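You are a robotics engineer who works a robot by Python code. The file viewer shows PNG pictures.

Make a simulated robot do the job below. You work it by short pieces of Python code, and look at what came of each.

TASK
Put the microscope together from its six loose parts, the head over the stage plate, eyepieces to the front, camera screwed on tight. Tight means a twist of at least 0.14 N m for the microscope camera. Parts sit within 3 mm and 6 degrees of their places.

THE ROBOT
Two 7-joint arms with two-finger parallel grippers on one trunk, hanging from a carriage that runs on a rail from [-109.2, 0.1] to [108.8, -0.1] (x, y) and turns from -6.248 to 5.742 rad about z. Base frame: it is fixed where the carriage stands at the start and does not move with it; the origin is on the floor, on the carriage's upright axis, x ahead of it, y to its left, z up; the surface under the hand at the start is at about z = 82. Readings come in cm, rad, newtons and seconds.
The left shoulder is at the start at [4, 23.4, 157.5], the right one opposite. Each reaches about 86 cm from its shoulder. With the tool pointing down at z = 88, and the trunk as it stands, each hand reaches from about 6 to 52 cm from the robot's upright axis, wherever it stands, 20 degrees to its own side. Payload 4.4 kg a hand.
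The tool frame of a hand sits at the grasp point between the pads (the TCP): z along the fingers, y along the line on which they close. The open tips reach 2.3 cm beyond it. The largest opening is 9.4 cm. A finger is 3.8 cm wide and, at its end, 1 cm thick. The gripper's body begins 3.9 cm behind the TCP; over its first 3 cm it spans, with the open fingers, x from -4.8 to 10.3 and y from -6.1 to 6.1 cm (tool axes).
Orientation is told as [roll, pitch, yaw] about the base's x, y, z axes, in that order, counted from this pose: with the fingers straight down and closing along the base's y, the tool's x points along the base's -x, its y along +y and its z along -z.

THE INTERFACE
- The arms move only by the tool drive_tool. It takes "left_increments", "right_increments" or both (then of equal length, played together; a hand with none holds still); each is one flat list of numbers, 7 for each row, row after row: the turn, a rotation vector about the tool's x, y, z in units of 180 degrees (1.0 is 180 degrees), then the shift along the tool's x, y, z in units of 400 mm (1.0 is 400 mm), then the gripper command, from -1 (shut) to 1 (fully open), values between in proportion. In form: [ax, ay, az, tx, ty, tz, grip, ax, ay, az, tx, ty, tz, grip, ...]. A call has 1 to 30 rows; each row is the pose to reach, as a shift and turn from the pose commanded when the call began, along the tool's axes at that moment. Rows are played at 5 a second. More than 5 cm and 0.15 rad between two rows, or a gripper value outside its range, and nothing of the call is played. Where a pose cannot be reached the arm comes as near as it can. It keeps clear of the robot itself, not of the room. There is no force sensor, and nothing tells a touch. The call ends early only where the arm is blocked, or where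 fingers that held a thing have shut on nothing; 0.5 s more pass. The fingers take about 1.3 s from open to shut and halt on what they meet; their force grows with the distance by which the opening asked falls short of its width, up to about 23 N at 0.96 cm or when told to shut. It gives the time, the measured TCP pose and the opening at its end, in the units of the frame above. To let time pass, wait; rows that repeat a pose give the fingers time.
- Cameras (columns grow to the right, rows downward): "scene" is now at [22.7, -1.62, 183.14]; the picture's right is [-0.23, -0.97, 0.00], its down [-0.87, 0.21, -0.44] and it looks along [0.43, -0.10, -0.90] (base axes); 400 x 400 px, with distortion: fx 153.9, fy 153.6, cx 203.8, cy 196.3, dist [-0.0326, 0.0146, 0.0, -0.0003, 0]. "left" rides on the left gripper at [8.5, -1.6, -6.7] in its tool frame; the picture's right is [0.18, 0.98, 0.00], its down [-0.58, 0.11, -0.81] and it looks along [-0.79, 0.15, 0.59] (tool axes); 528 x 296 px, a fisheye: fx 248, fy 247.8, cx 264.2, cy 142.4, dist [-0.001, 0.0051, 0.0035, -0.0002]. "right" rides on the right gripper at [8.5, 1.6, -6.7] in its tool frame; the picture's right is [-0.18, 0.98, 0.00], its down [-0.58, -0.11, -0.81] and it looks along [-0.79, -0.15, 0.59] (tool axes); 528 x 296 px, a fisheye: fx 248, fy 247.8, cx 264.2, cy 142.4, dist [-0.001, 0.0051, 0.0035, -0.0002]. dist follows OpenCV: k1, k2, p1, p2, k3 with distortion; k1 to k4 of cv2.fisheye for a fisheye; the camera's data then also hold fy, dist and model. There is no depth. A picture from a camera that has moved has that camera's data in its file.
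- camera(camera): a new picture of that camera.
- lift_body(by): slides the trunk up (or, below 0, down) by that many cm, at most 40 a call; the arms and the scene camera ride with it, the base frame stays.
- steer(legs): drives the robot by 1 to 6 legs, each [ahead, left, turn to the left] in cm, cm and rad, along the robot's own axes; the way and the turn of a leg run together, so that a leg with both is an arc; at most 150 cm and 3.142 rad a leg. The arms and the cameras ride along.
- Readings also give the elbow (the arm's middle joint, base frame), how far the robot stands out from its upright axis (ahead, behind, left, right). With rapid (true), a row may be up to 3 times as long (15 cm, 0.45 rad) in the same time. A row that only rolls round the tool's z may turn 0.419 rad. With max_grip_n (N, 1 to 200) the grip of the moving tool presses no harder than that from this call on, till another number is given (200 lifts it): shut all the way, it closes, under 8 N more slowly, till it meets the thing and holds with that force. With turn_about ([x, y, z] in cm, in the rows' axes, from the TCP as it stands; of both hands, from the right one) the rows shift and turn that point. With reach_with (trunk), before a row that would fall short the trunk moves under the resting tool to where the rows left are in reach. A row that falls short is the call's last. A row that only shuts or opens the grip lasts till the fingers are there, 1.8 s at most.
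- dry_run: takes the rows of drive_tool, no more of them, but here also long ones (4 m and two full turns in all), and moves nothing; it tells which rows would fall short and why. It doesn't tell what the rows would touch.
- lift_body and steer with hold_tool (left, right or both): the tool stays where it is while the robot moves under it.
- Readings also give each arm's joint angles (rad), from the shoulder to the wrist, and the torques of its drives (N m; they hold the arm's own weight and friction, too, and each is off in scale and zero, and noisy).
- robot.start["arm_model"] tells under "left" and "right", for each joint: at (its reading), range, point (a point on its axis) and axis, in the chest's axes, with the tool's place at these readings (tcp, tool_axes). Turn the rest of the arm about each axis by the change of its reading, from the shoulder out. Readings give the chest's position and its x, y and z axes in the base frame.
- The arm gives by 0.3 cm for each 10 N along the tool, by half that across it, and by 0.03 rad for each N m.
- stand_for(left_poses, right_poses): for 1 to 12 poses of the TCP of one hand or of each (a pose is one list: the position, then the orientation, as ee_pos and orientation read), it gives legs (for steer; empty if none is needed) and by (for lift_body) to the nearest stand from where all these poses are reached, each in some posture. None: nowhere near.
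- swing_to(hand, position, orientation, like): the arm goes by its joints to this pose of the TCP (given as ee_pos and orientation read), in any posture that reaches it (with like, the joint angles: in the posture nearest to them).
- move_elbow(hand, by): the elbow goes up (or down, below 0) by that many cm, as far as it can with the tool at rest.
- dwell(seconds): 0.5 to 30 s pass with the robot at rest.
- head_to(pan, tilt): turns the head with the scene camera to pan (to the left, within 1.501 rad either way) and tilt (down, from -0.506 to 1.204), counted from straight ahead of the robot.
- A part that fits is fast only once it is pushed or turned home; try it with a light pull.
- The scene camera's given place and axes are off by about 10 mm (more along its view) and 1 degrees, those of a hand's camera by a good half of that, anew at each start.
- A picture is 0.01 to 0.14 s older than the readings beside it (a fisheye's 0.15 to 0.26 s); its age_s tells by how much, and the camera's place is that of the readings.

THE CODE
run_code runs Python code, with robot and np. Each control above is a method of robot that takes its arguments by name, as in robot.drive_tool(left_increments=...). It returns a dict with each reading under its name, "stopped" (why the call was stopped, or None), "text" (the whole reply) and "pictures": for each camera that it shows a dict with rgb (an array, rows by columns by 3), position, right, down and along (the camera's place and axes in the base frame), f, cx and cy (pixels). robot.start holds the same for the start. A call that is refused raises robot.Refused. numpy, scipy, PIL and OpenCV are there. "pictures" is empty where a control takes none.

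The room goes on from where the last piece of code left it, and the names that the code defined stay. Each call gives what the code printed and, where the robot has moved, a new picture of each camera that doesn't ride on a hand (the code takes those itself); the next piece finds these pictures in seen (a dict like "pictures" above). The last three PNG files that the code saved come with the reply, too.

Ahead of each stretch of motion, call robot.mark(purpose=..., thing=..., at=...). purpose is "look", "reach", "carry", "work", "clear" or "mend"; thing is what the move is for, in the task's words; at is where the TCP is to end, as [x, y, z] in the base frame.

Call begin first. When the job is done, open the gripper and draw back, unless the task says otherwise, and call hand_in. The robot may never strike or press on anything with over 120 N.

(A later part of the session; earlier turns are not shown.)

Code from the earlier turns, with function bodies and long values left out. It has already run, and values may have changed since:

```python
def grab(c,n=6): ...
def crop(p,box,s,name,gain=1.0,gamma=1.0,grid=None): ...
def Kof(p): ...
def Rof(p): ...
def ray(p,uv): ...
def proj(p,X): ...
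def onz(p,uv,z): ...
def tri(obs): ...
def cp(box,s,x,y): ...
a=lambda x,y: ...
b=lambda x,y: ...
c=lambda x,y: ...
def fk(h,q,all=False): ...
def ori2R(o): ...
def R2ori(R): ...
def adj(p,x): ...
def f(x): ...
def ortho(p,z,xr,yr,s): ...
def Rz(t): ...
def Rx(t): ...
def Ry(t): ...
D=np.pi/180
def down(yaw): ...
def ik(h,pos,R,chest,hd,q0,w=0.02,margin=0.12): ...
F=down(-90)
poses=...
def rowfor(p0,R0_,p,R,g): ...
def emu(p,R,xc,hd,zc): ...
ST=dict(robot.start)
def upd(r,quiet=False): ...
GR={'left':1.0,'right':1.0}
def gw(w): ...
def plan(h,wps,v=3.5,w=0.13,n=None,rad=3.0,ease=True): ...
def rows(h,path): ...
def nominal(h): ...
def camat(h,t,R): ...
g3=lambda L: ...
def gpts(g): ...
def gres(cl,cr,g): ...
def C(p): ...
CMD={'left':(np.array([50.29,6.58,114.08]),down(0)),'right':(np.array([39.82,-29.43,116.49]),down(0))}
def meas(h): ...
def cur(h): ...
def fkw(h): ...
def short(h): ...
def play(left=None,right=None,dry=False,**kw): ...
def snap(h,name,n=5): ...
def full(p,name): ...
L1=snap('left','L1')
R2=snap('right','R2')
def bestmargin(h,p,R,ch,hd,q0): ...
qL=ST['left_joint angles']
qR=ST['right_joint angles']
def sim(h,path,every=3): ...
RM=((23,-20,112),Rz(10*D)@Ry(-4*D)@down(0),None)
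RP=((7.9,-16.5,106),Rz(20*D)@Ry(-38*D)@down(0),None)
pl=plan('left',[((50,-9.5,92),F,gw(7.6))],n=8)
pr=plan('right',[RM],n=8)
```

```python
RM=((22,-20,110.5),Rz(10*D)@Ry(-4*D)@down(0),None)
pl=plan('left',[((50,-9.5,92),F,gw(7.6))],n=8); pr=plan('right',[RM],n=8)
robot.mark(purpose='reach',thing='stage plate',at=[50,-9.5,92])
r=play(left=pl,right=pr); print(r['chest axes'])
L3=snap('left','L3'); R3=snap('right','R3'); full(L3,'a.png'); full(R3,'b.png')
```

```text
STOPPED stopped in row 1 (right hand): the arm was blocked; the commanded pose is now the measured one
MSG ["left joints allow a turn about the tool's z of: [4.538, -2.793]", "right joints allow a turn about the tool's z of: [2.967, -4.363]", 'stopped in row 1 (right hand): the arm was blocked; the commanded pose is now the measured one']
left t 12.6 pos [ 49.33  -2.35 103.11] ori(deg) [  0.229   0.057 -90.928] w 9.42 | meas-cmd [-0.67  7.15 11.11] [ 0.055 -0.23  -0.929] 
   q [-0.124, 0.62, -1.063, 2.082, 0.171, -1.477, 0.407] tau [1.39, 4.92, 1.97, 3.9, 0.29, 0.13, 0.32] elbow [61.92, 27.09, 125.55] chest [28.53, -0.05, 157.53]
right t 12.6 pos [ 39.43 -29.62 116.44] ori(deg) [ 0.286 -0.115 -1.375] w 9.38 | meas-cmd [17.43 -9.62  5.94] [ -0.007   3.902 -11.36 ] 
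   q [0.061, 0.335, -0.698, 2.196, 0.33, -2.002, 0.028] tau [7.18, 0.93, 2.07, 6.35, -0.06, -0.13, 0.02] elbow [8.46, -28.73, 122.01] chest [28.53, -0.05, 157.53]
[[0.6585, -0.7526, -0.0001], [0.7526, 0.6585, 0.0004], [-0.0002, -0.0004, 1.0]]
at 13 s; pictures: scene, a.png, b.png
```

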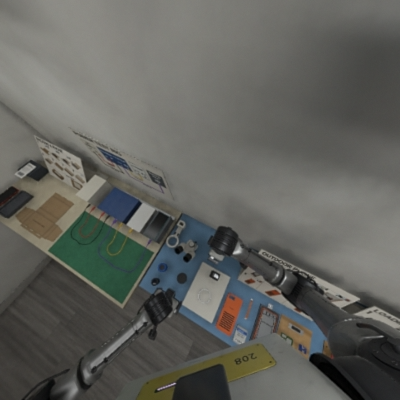

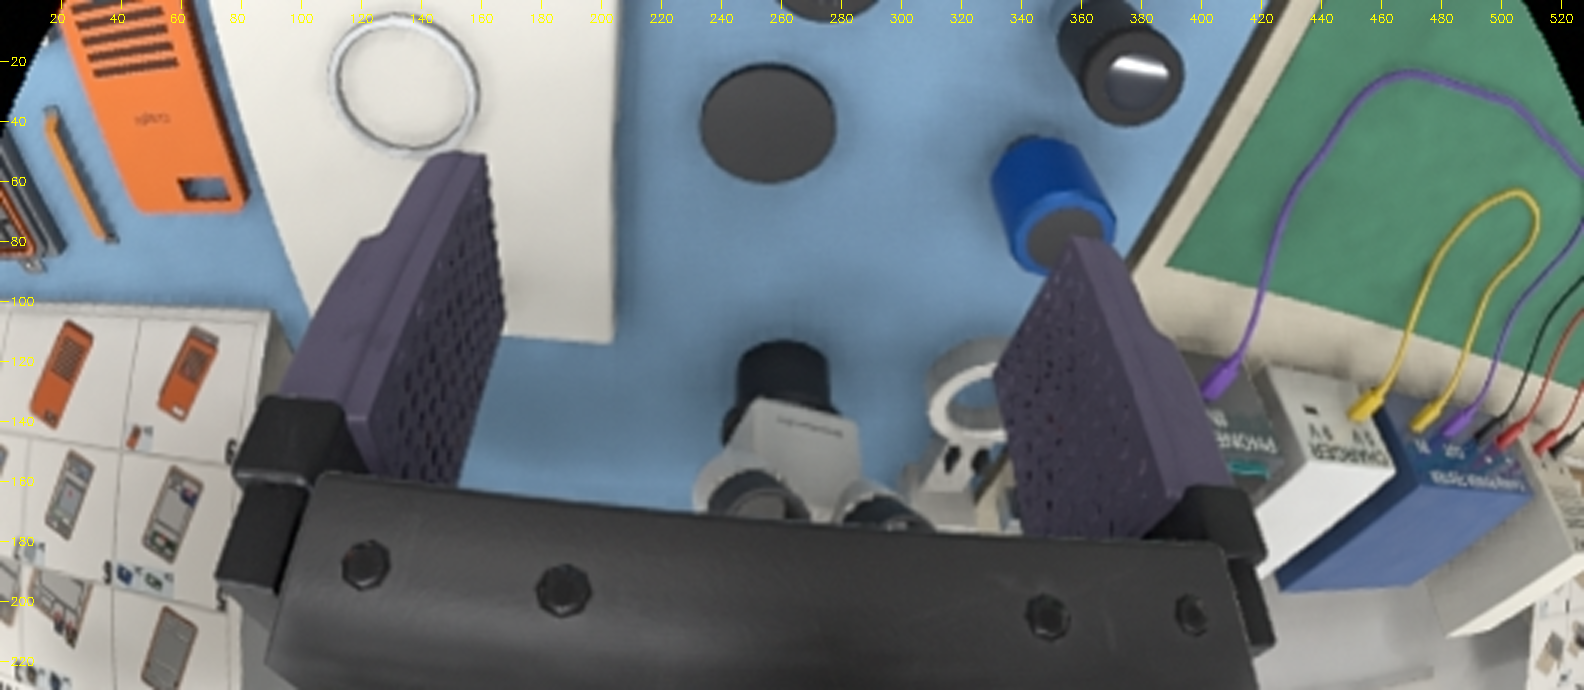

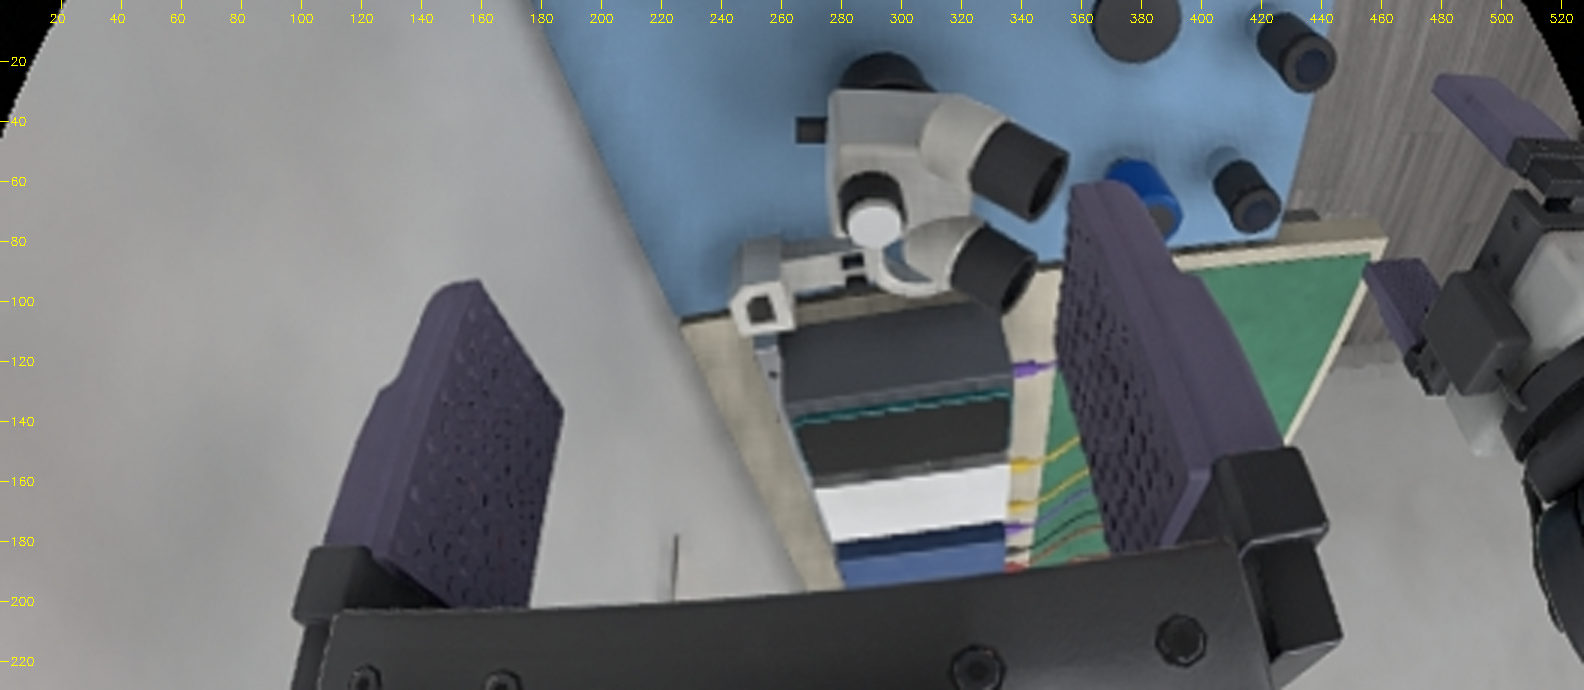

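```python
print(r['text'])
GR['left']=1.0
r=upd(robot.dwell(seconds=0.5))
S3=grab('scene'); crop(S3,(0,0,400,400),3,'c.png',gain=1.5,gamma=0.8,grid=20)
crop(R3,(0,0,528,296),3,'b.png',gain=1.6,gamma=0.8,grid=20);crop(L3,(0,0,528,296),3,'a.png',gain=1.3,gamma=0.8,grid=20)
```

```text
clock: 12.6
left_ee_pos: [49.33, -2.35, 103.11]
left_orientation: [0.004, 0.001, -1.587]
left_width: 9.42
left_joint angles: [-0.124, 0.62, -1.063, 2.082, 0.171, -1.477, 0.407]
left_joint torques: [1.39, 4.92, 1.97, 3.9, 0.29, 0.13, 0.32]
left_elbow: [61.92, 27.09, 125.55]
right_ee_pos: [39.43, -29.62, 116.44]
right_orientation: [0.005, -0.002, -0.024]
right_width: 9.38
right_joint angles: [0.061, 0.335, -0.698, 2.196, 0.33, -2.002, 0.028]
right_joint torques: [7.18, 0.93, 2.07, 6.35, -0.06, -0.13, 0.02]
right_elbow: [8.46, -28.73, 122.01]
left joints allow a turn about the tool's z of: [4.538, -2.793]
right joints allow a turn about the tool's z of: [2.967, -4.363]
trunk travel left (down, up): [-71.2, 5.8]
robot x, y, heading: [28.67, -0.03, -0.852]
stands out: [35.4, 9.4, 50.8, 41.4]
chest position: [28.53, -0.05, 157.53]
chest axes: [[0.6585, -0.7526, -0.0001], [0.7526, 0.6585, 0.0004], [-0.0002, -0.0004, 1.0]]
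head pan, tilt: [-0.232, 1.112]
stopped in row 1 (right hand): the arm was blocked; the commanded pose is now the measured one
clock: 13.1
left_ee_pos: [49.3, -2.36, 103.11]
left_orientation: [0.004, 0.0, -1.587]
left_width: 9.42
left_joint angles: [-0.124, 0.62, -1.063, 2.082, 0.171, -1.477, 0.407]
left_joint torques: [1.77, 4.49, 2.11, 3.73, 0.18, 0.0, 0.31]
left_elbow: [61.82, 27.13, 125.8]
right_ee_pos: [39.44, -29.7, 116.44]
right_orientation: [0.005, -0.002, -0.024]
right_width: 9.38
right_joint angles: [0.059, 0.337, -0.696, 2.197, 0.33, -2.002, 0.028]
right_joint torques: [7.1, 1.07, 2.02, 6.19, -0.09, -0.04, 0.02]
right_elbow: [8.56, -28.5, 121.59]
trunk travel left (down, up): [-71.2, 5.8]
robot x, y, heading: [28.66, -0.03, -0.852]
stands out: [35.4, 9.4, 50.8, 41.5]
chest position: [28.52, -0.06, 157.53]
chest axes: [[0.6585, -0.7526, -0.0001], [0.7526, 0.6585, 0.0002], [-0.0001, -0.0003, 1.0]]
head pan, tilt: [-0.232, 1.112]
at 13 s; pictures: scene, c.png, b.png, a.png
```

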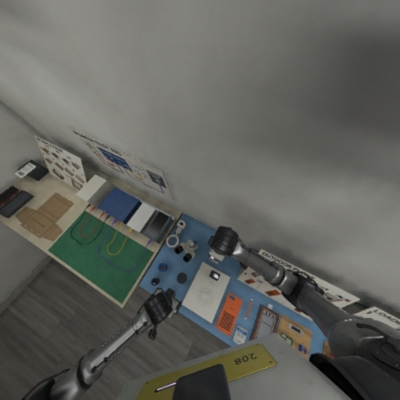

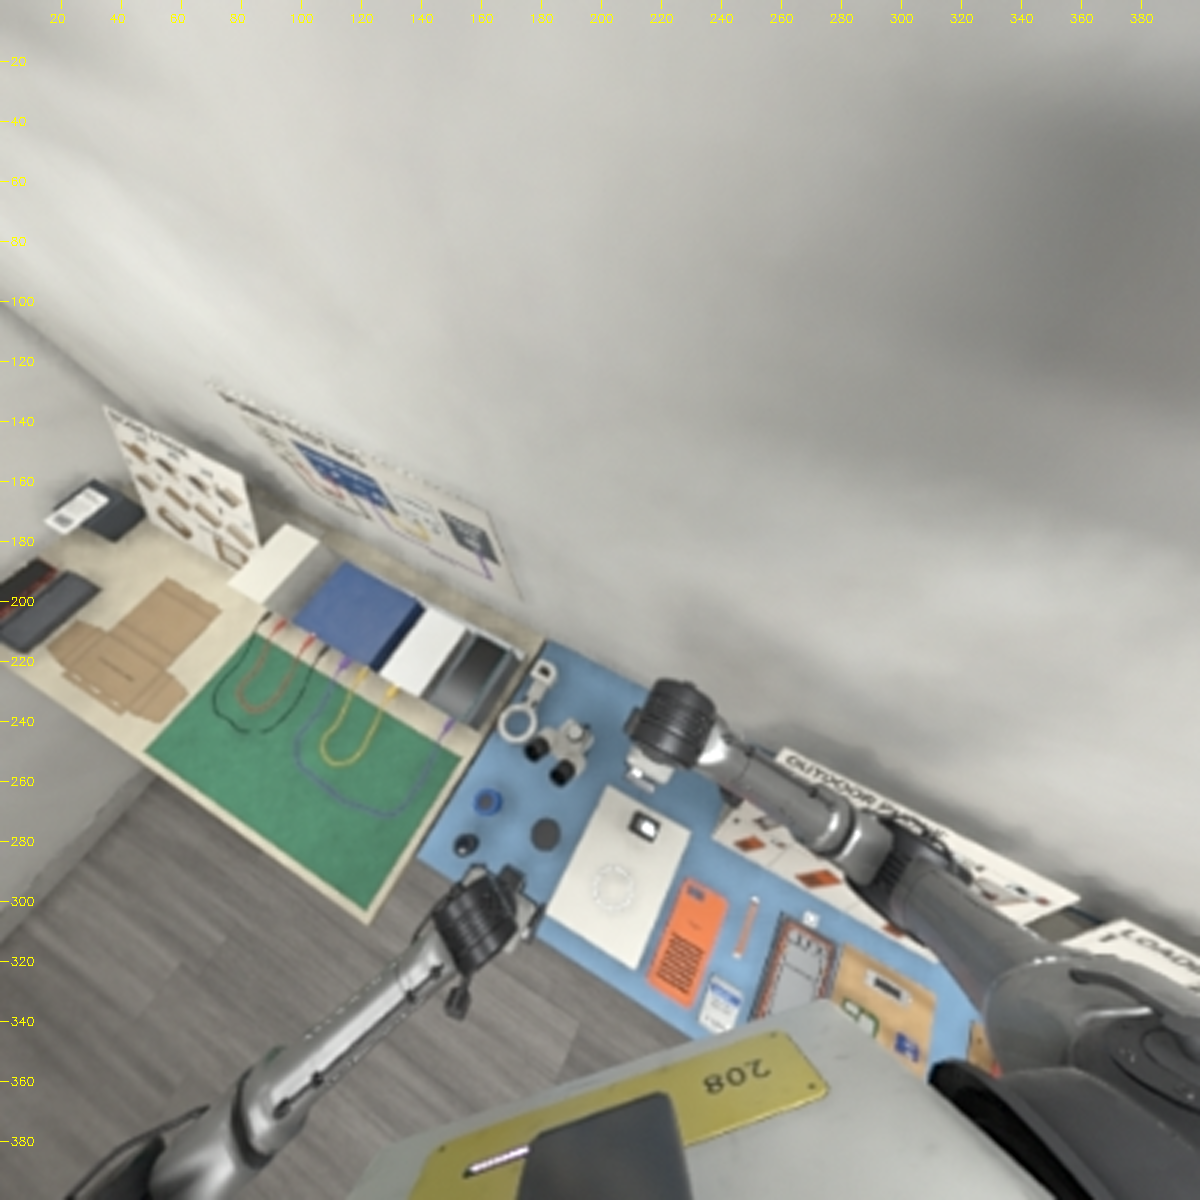

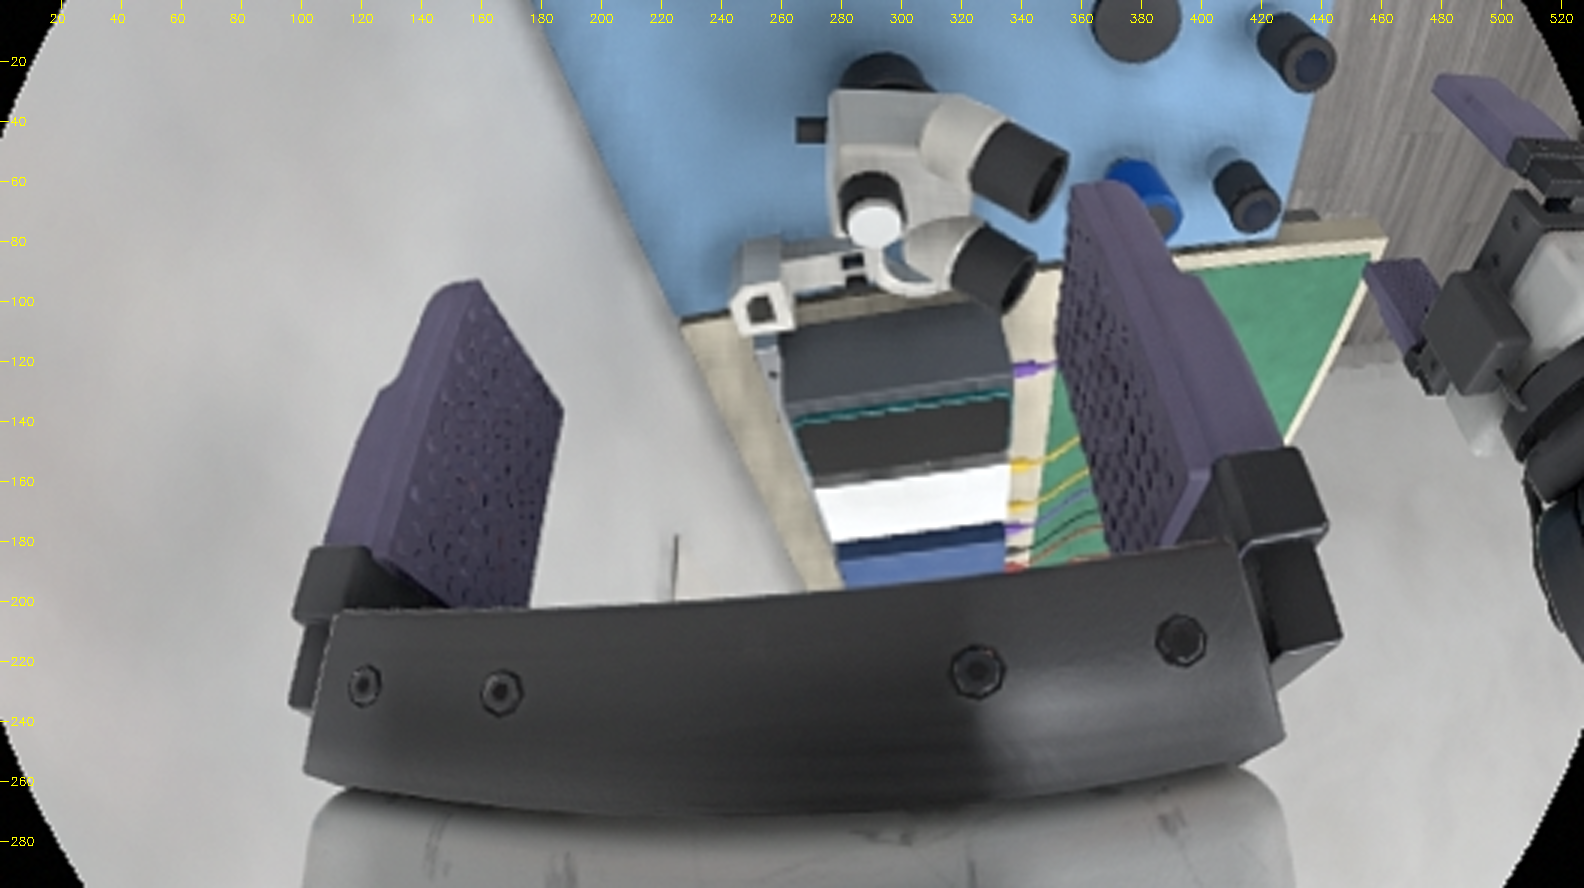

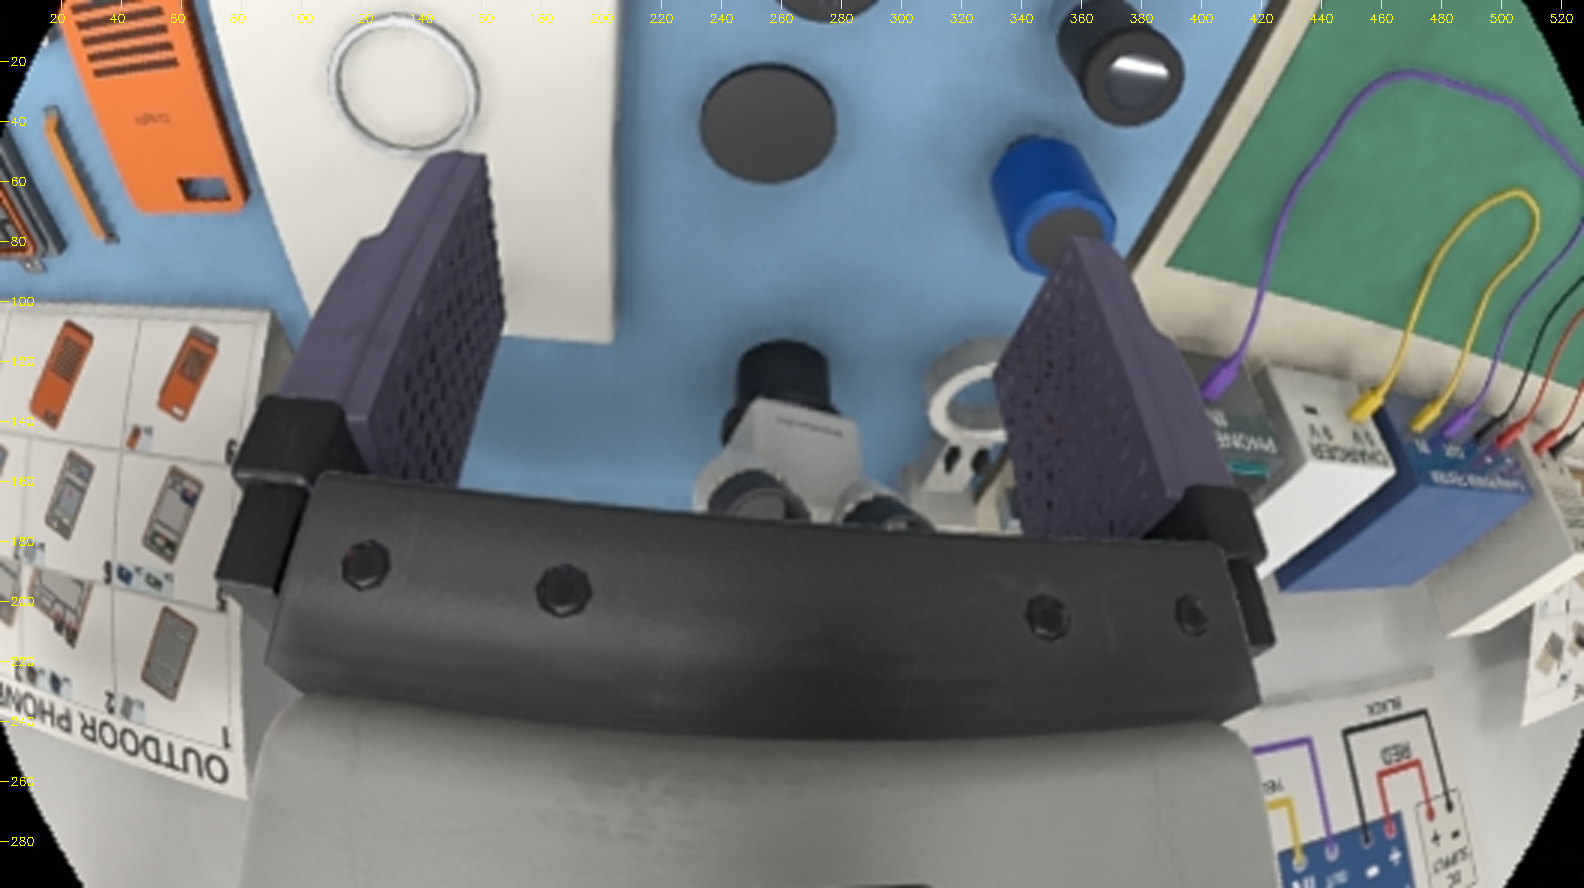

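```python
d=ray(C(L3),cp((0,0),3,247,798)); o_=C(L3)['position']; print('board top',o_+d*(21.5-o_[0])/d[0])
for h in CMD: CMD[h]=meas(h)
q=np.array(ST['right_joint angles']); T0,A0=fk('right',q); p0,R0_=cur('right')
path=[]
for dq in (0.04,0.1,0.17,0.22):
    qq=q.copy(); qq[5]+=dq; qq[0]-=dq*0.4; T,A=fk('right',qq)
    path.append((p0+R0_@A0.T@(T-T0),R0_@A0.T@A,1.0))
print(path[-1][0],R2ori(path[-1][1])/D)
robot.mark(purpose='mend',thing='right wrist at its joint limit',at=path[-1][0].round(1).tolist())
r=play(right=path)
```

```text
board top [ 21.5   -40.09  108.236]
[ 40.548 -26.916 114.546] [ 4.4   -9.266 -2.179]
MSG ["right joints allow a turn about the tool's z of: [1.571, -4.538]"]
right t 14.3 pos [ 40.62 -26.88 114.58] ori(deg) [ 4.297 -8.995 -2.005] w 9.38 | meas-cmd [0.072 0.036 0.034] [-0.092  0.274  0.157] 
   q [-0.028, 0.332, -0.695, 2.196, 0.33, -1.789, 0.023] tau [6.19, 0.59, 1.62, 6.37, -0.07, 0.29, 0.05] elbow [6.71, -26.23, 121.11] chest [28.51, -0.06, 157.53]
at 14 s; pictures: scene
```

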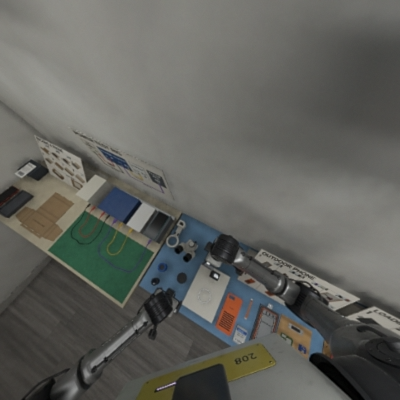

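```python
R4=snap('right','R4')
RM=((22,-20,110.5),Rz(10*D)@Ry(-7*D)@down(0),None)
pl=plan('left',[((50,-9.5,92),F,gw(7.6))],n=8); pr=plan('right',[RM],n=8)
sim('right',pr)
robot.mark(purpose='reach',thing='stage plate',at=[50,-9.5,92])
r=play(left=pl,right=pr); print(r['chest axes'])
L5=snap('left','L5'); R5=snap('right','R5'); full(L5,'a.png'); full(R5,'b.png')
```

```text
0 [ 39.283 -26.444 114.27 ] [-0.06   0.36  -0.699  2.221  0.321 -1.767  0.018] 0.0 [  5.156 -26.139 121.694]
3 [ 31.274 -23.458 112.523] [-0.251  0.535 -0.737  2.34   0.244 -1.639 -0.012] 0.0 [ -3.453 -25.348 124.701]
6 [ 23.265 -20.472 110.776] [-0.456  0.713 -0.774  2.393  0.119 -1.449 -0.018] 0.0 [-10.998 -25.174 129.832]
7 [ 22.  -20.  110.5] [-0.49   0.74  -0.779  2.394  0.094 -1.415 -0.015] 0.0 [-12.004 -25.216 130.766]
MSG ["left joints allow a turn about the tool's z of: [4.538, -2.618]", "right joints allow a turn about the tool's z of: [2.443, -4.189]"]
left t 16.4 pos [50.08 -9.53 91.96] ori(deg) [  0.115   0.172 -90.069] w 7.69 | meas-cmd [ 0.08 -0.03 -0.04] [ 0.172 -0.115 -0.069] 
   q [0.002, 0.386, -1.065, 1.567, 0.195, -1.237, 0.312] tau [4.0, 1.81, 2.77, 3.19, 0.13, 0.01, 0.27] elbow [58.37, 18.73, 121.93] chest [28.52, -0.05, 157.53]
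right t 16.4 pos [ 22.07 -19.8  110.59] ori(deg) [ 0.115 -6.875  9.798] w 9.38 | meas-cmd [0.07 0.2  0.09] [ 0.091  0.142 -0.189] 
   q [-0.482, 0.74, -0.787, 2.396, 0.096, -1.422, -0.007] tau [-2.55, 4.79, 0.49, 6.8, -0.13, 0.2, 0.05] elbow [-12.09, -25.44, 130.79] chest [28.52, -0.05, 157.53]
[[0.6585, -0.7526, -0.0001], [0.7526, 0.6585, 0.0003], [-0.0002, -0.0003, 1.0]]
at 16 s; pictures: scene, a.png, b.png
```

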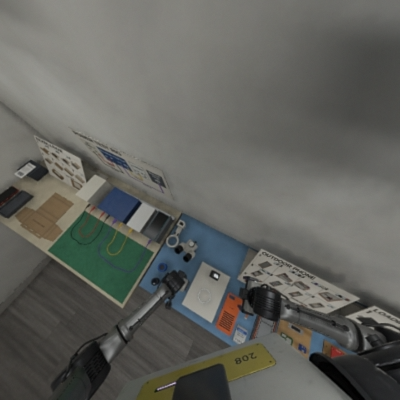

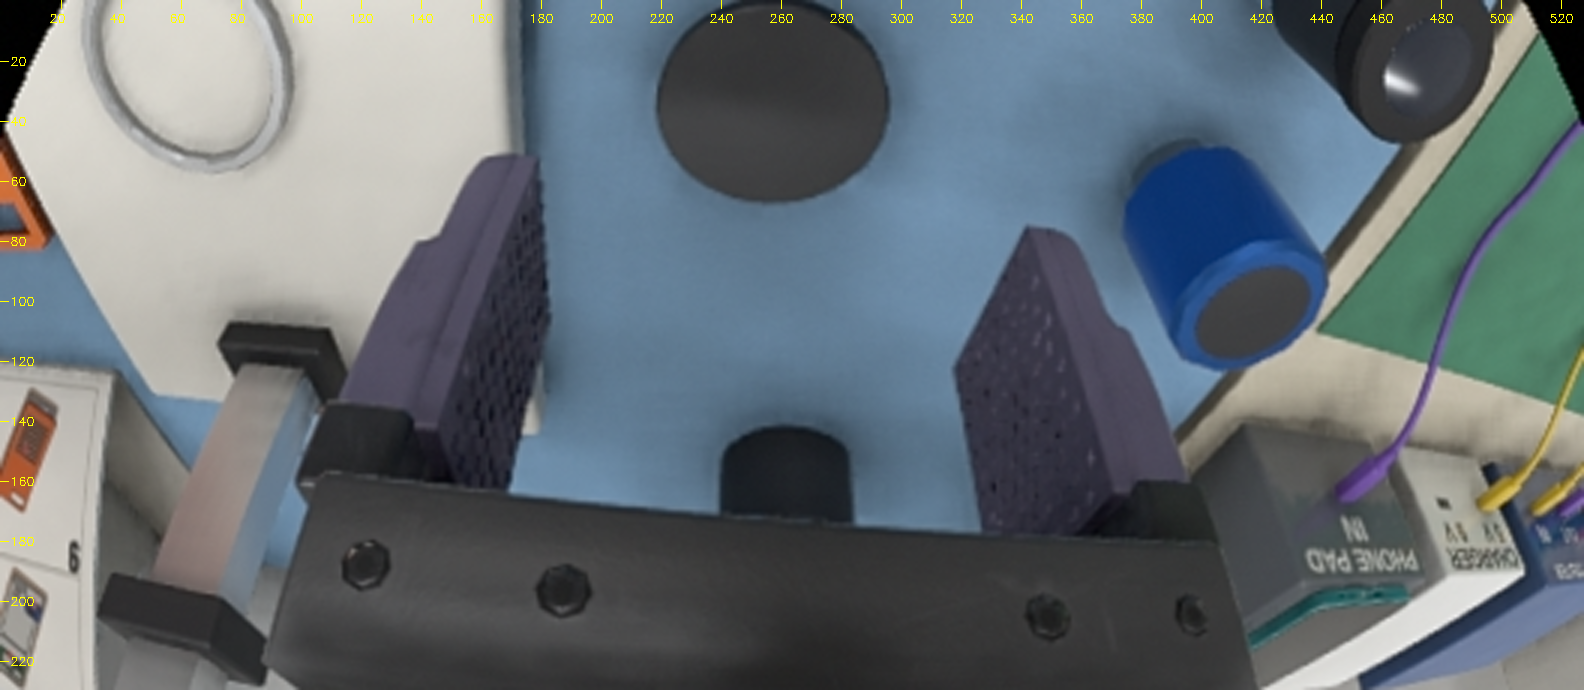

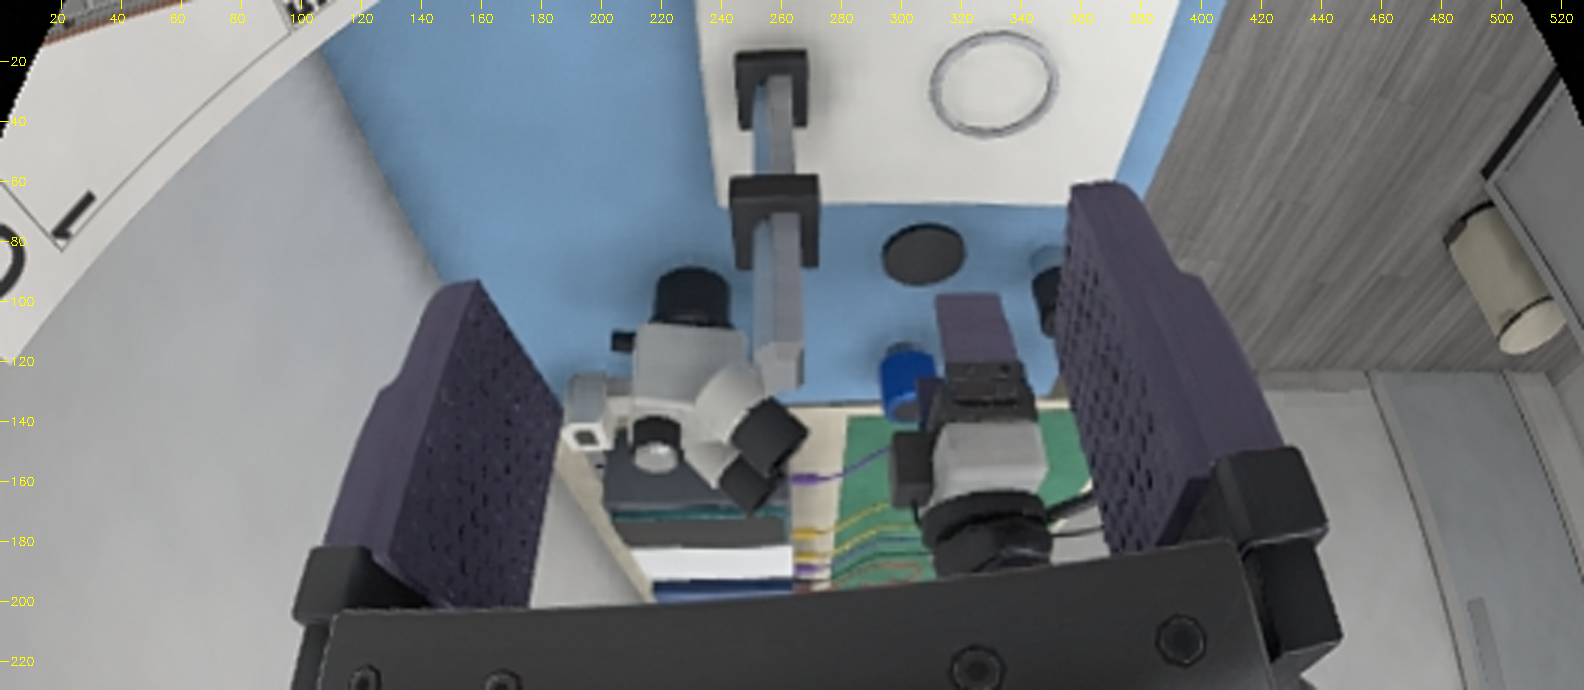

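```python
crop(R5,(180,0,400,180),7,'a.png',gain=1.2,gamma=0.7,grid=10)
crop(L5,(0,0,200,296),5,'b.png',gain=1.1,gamma=0.7,grid=10)
crop(L5,(200,0,528,230),5,'c.png',gain=1.2,gamma=0.7,grid=10)
```

```text
at 16 s; pictures: a.png, b.png, c.png
```

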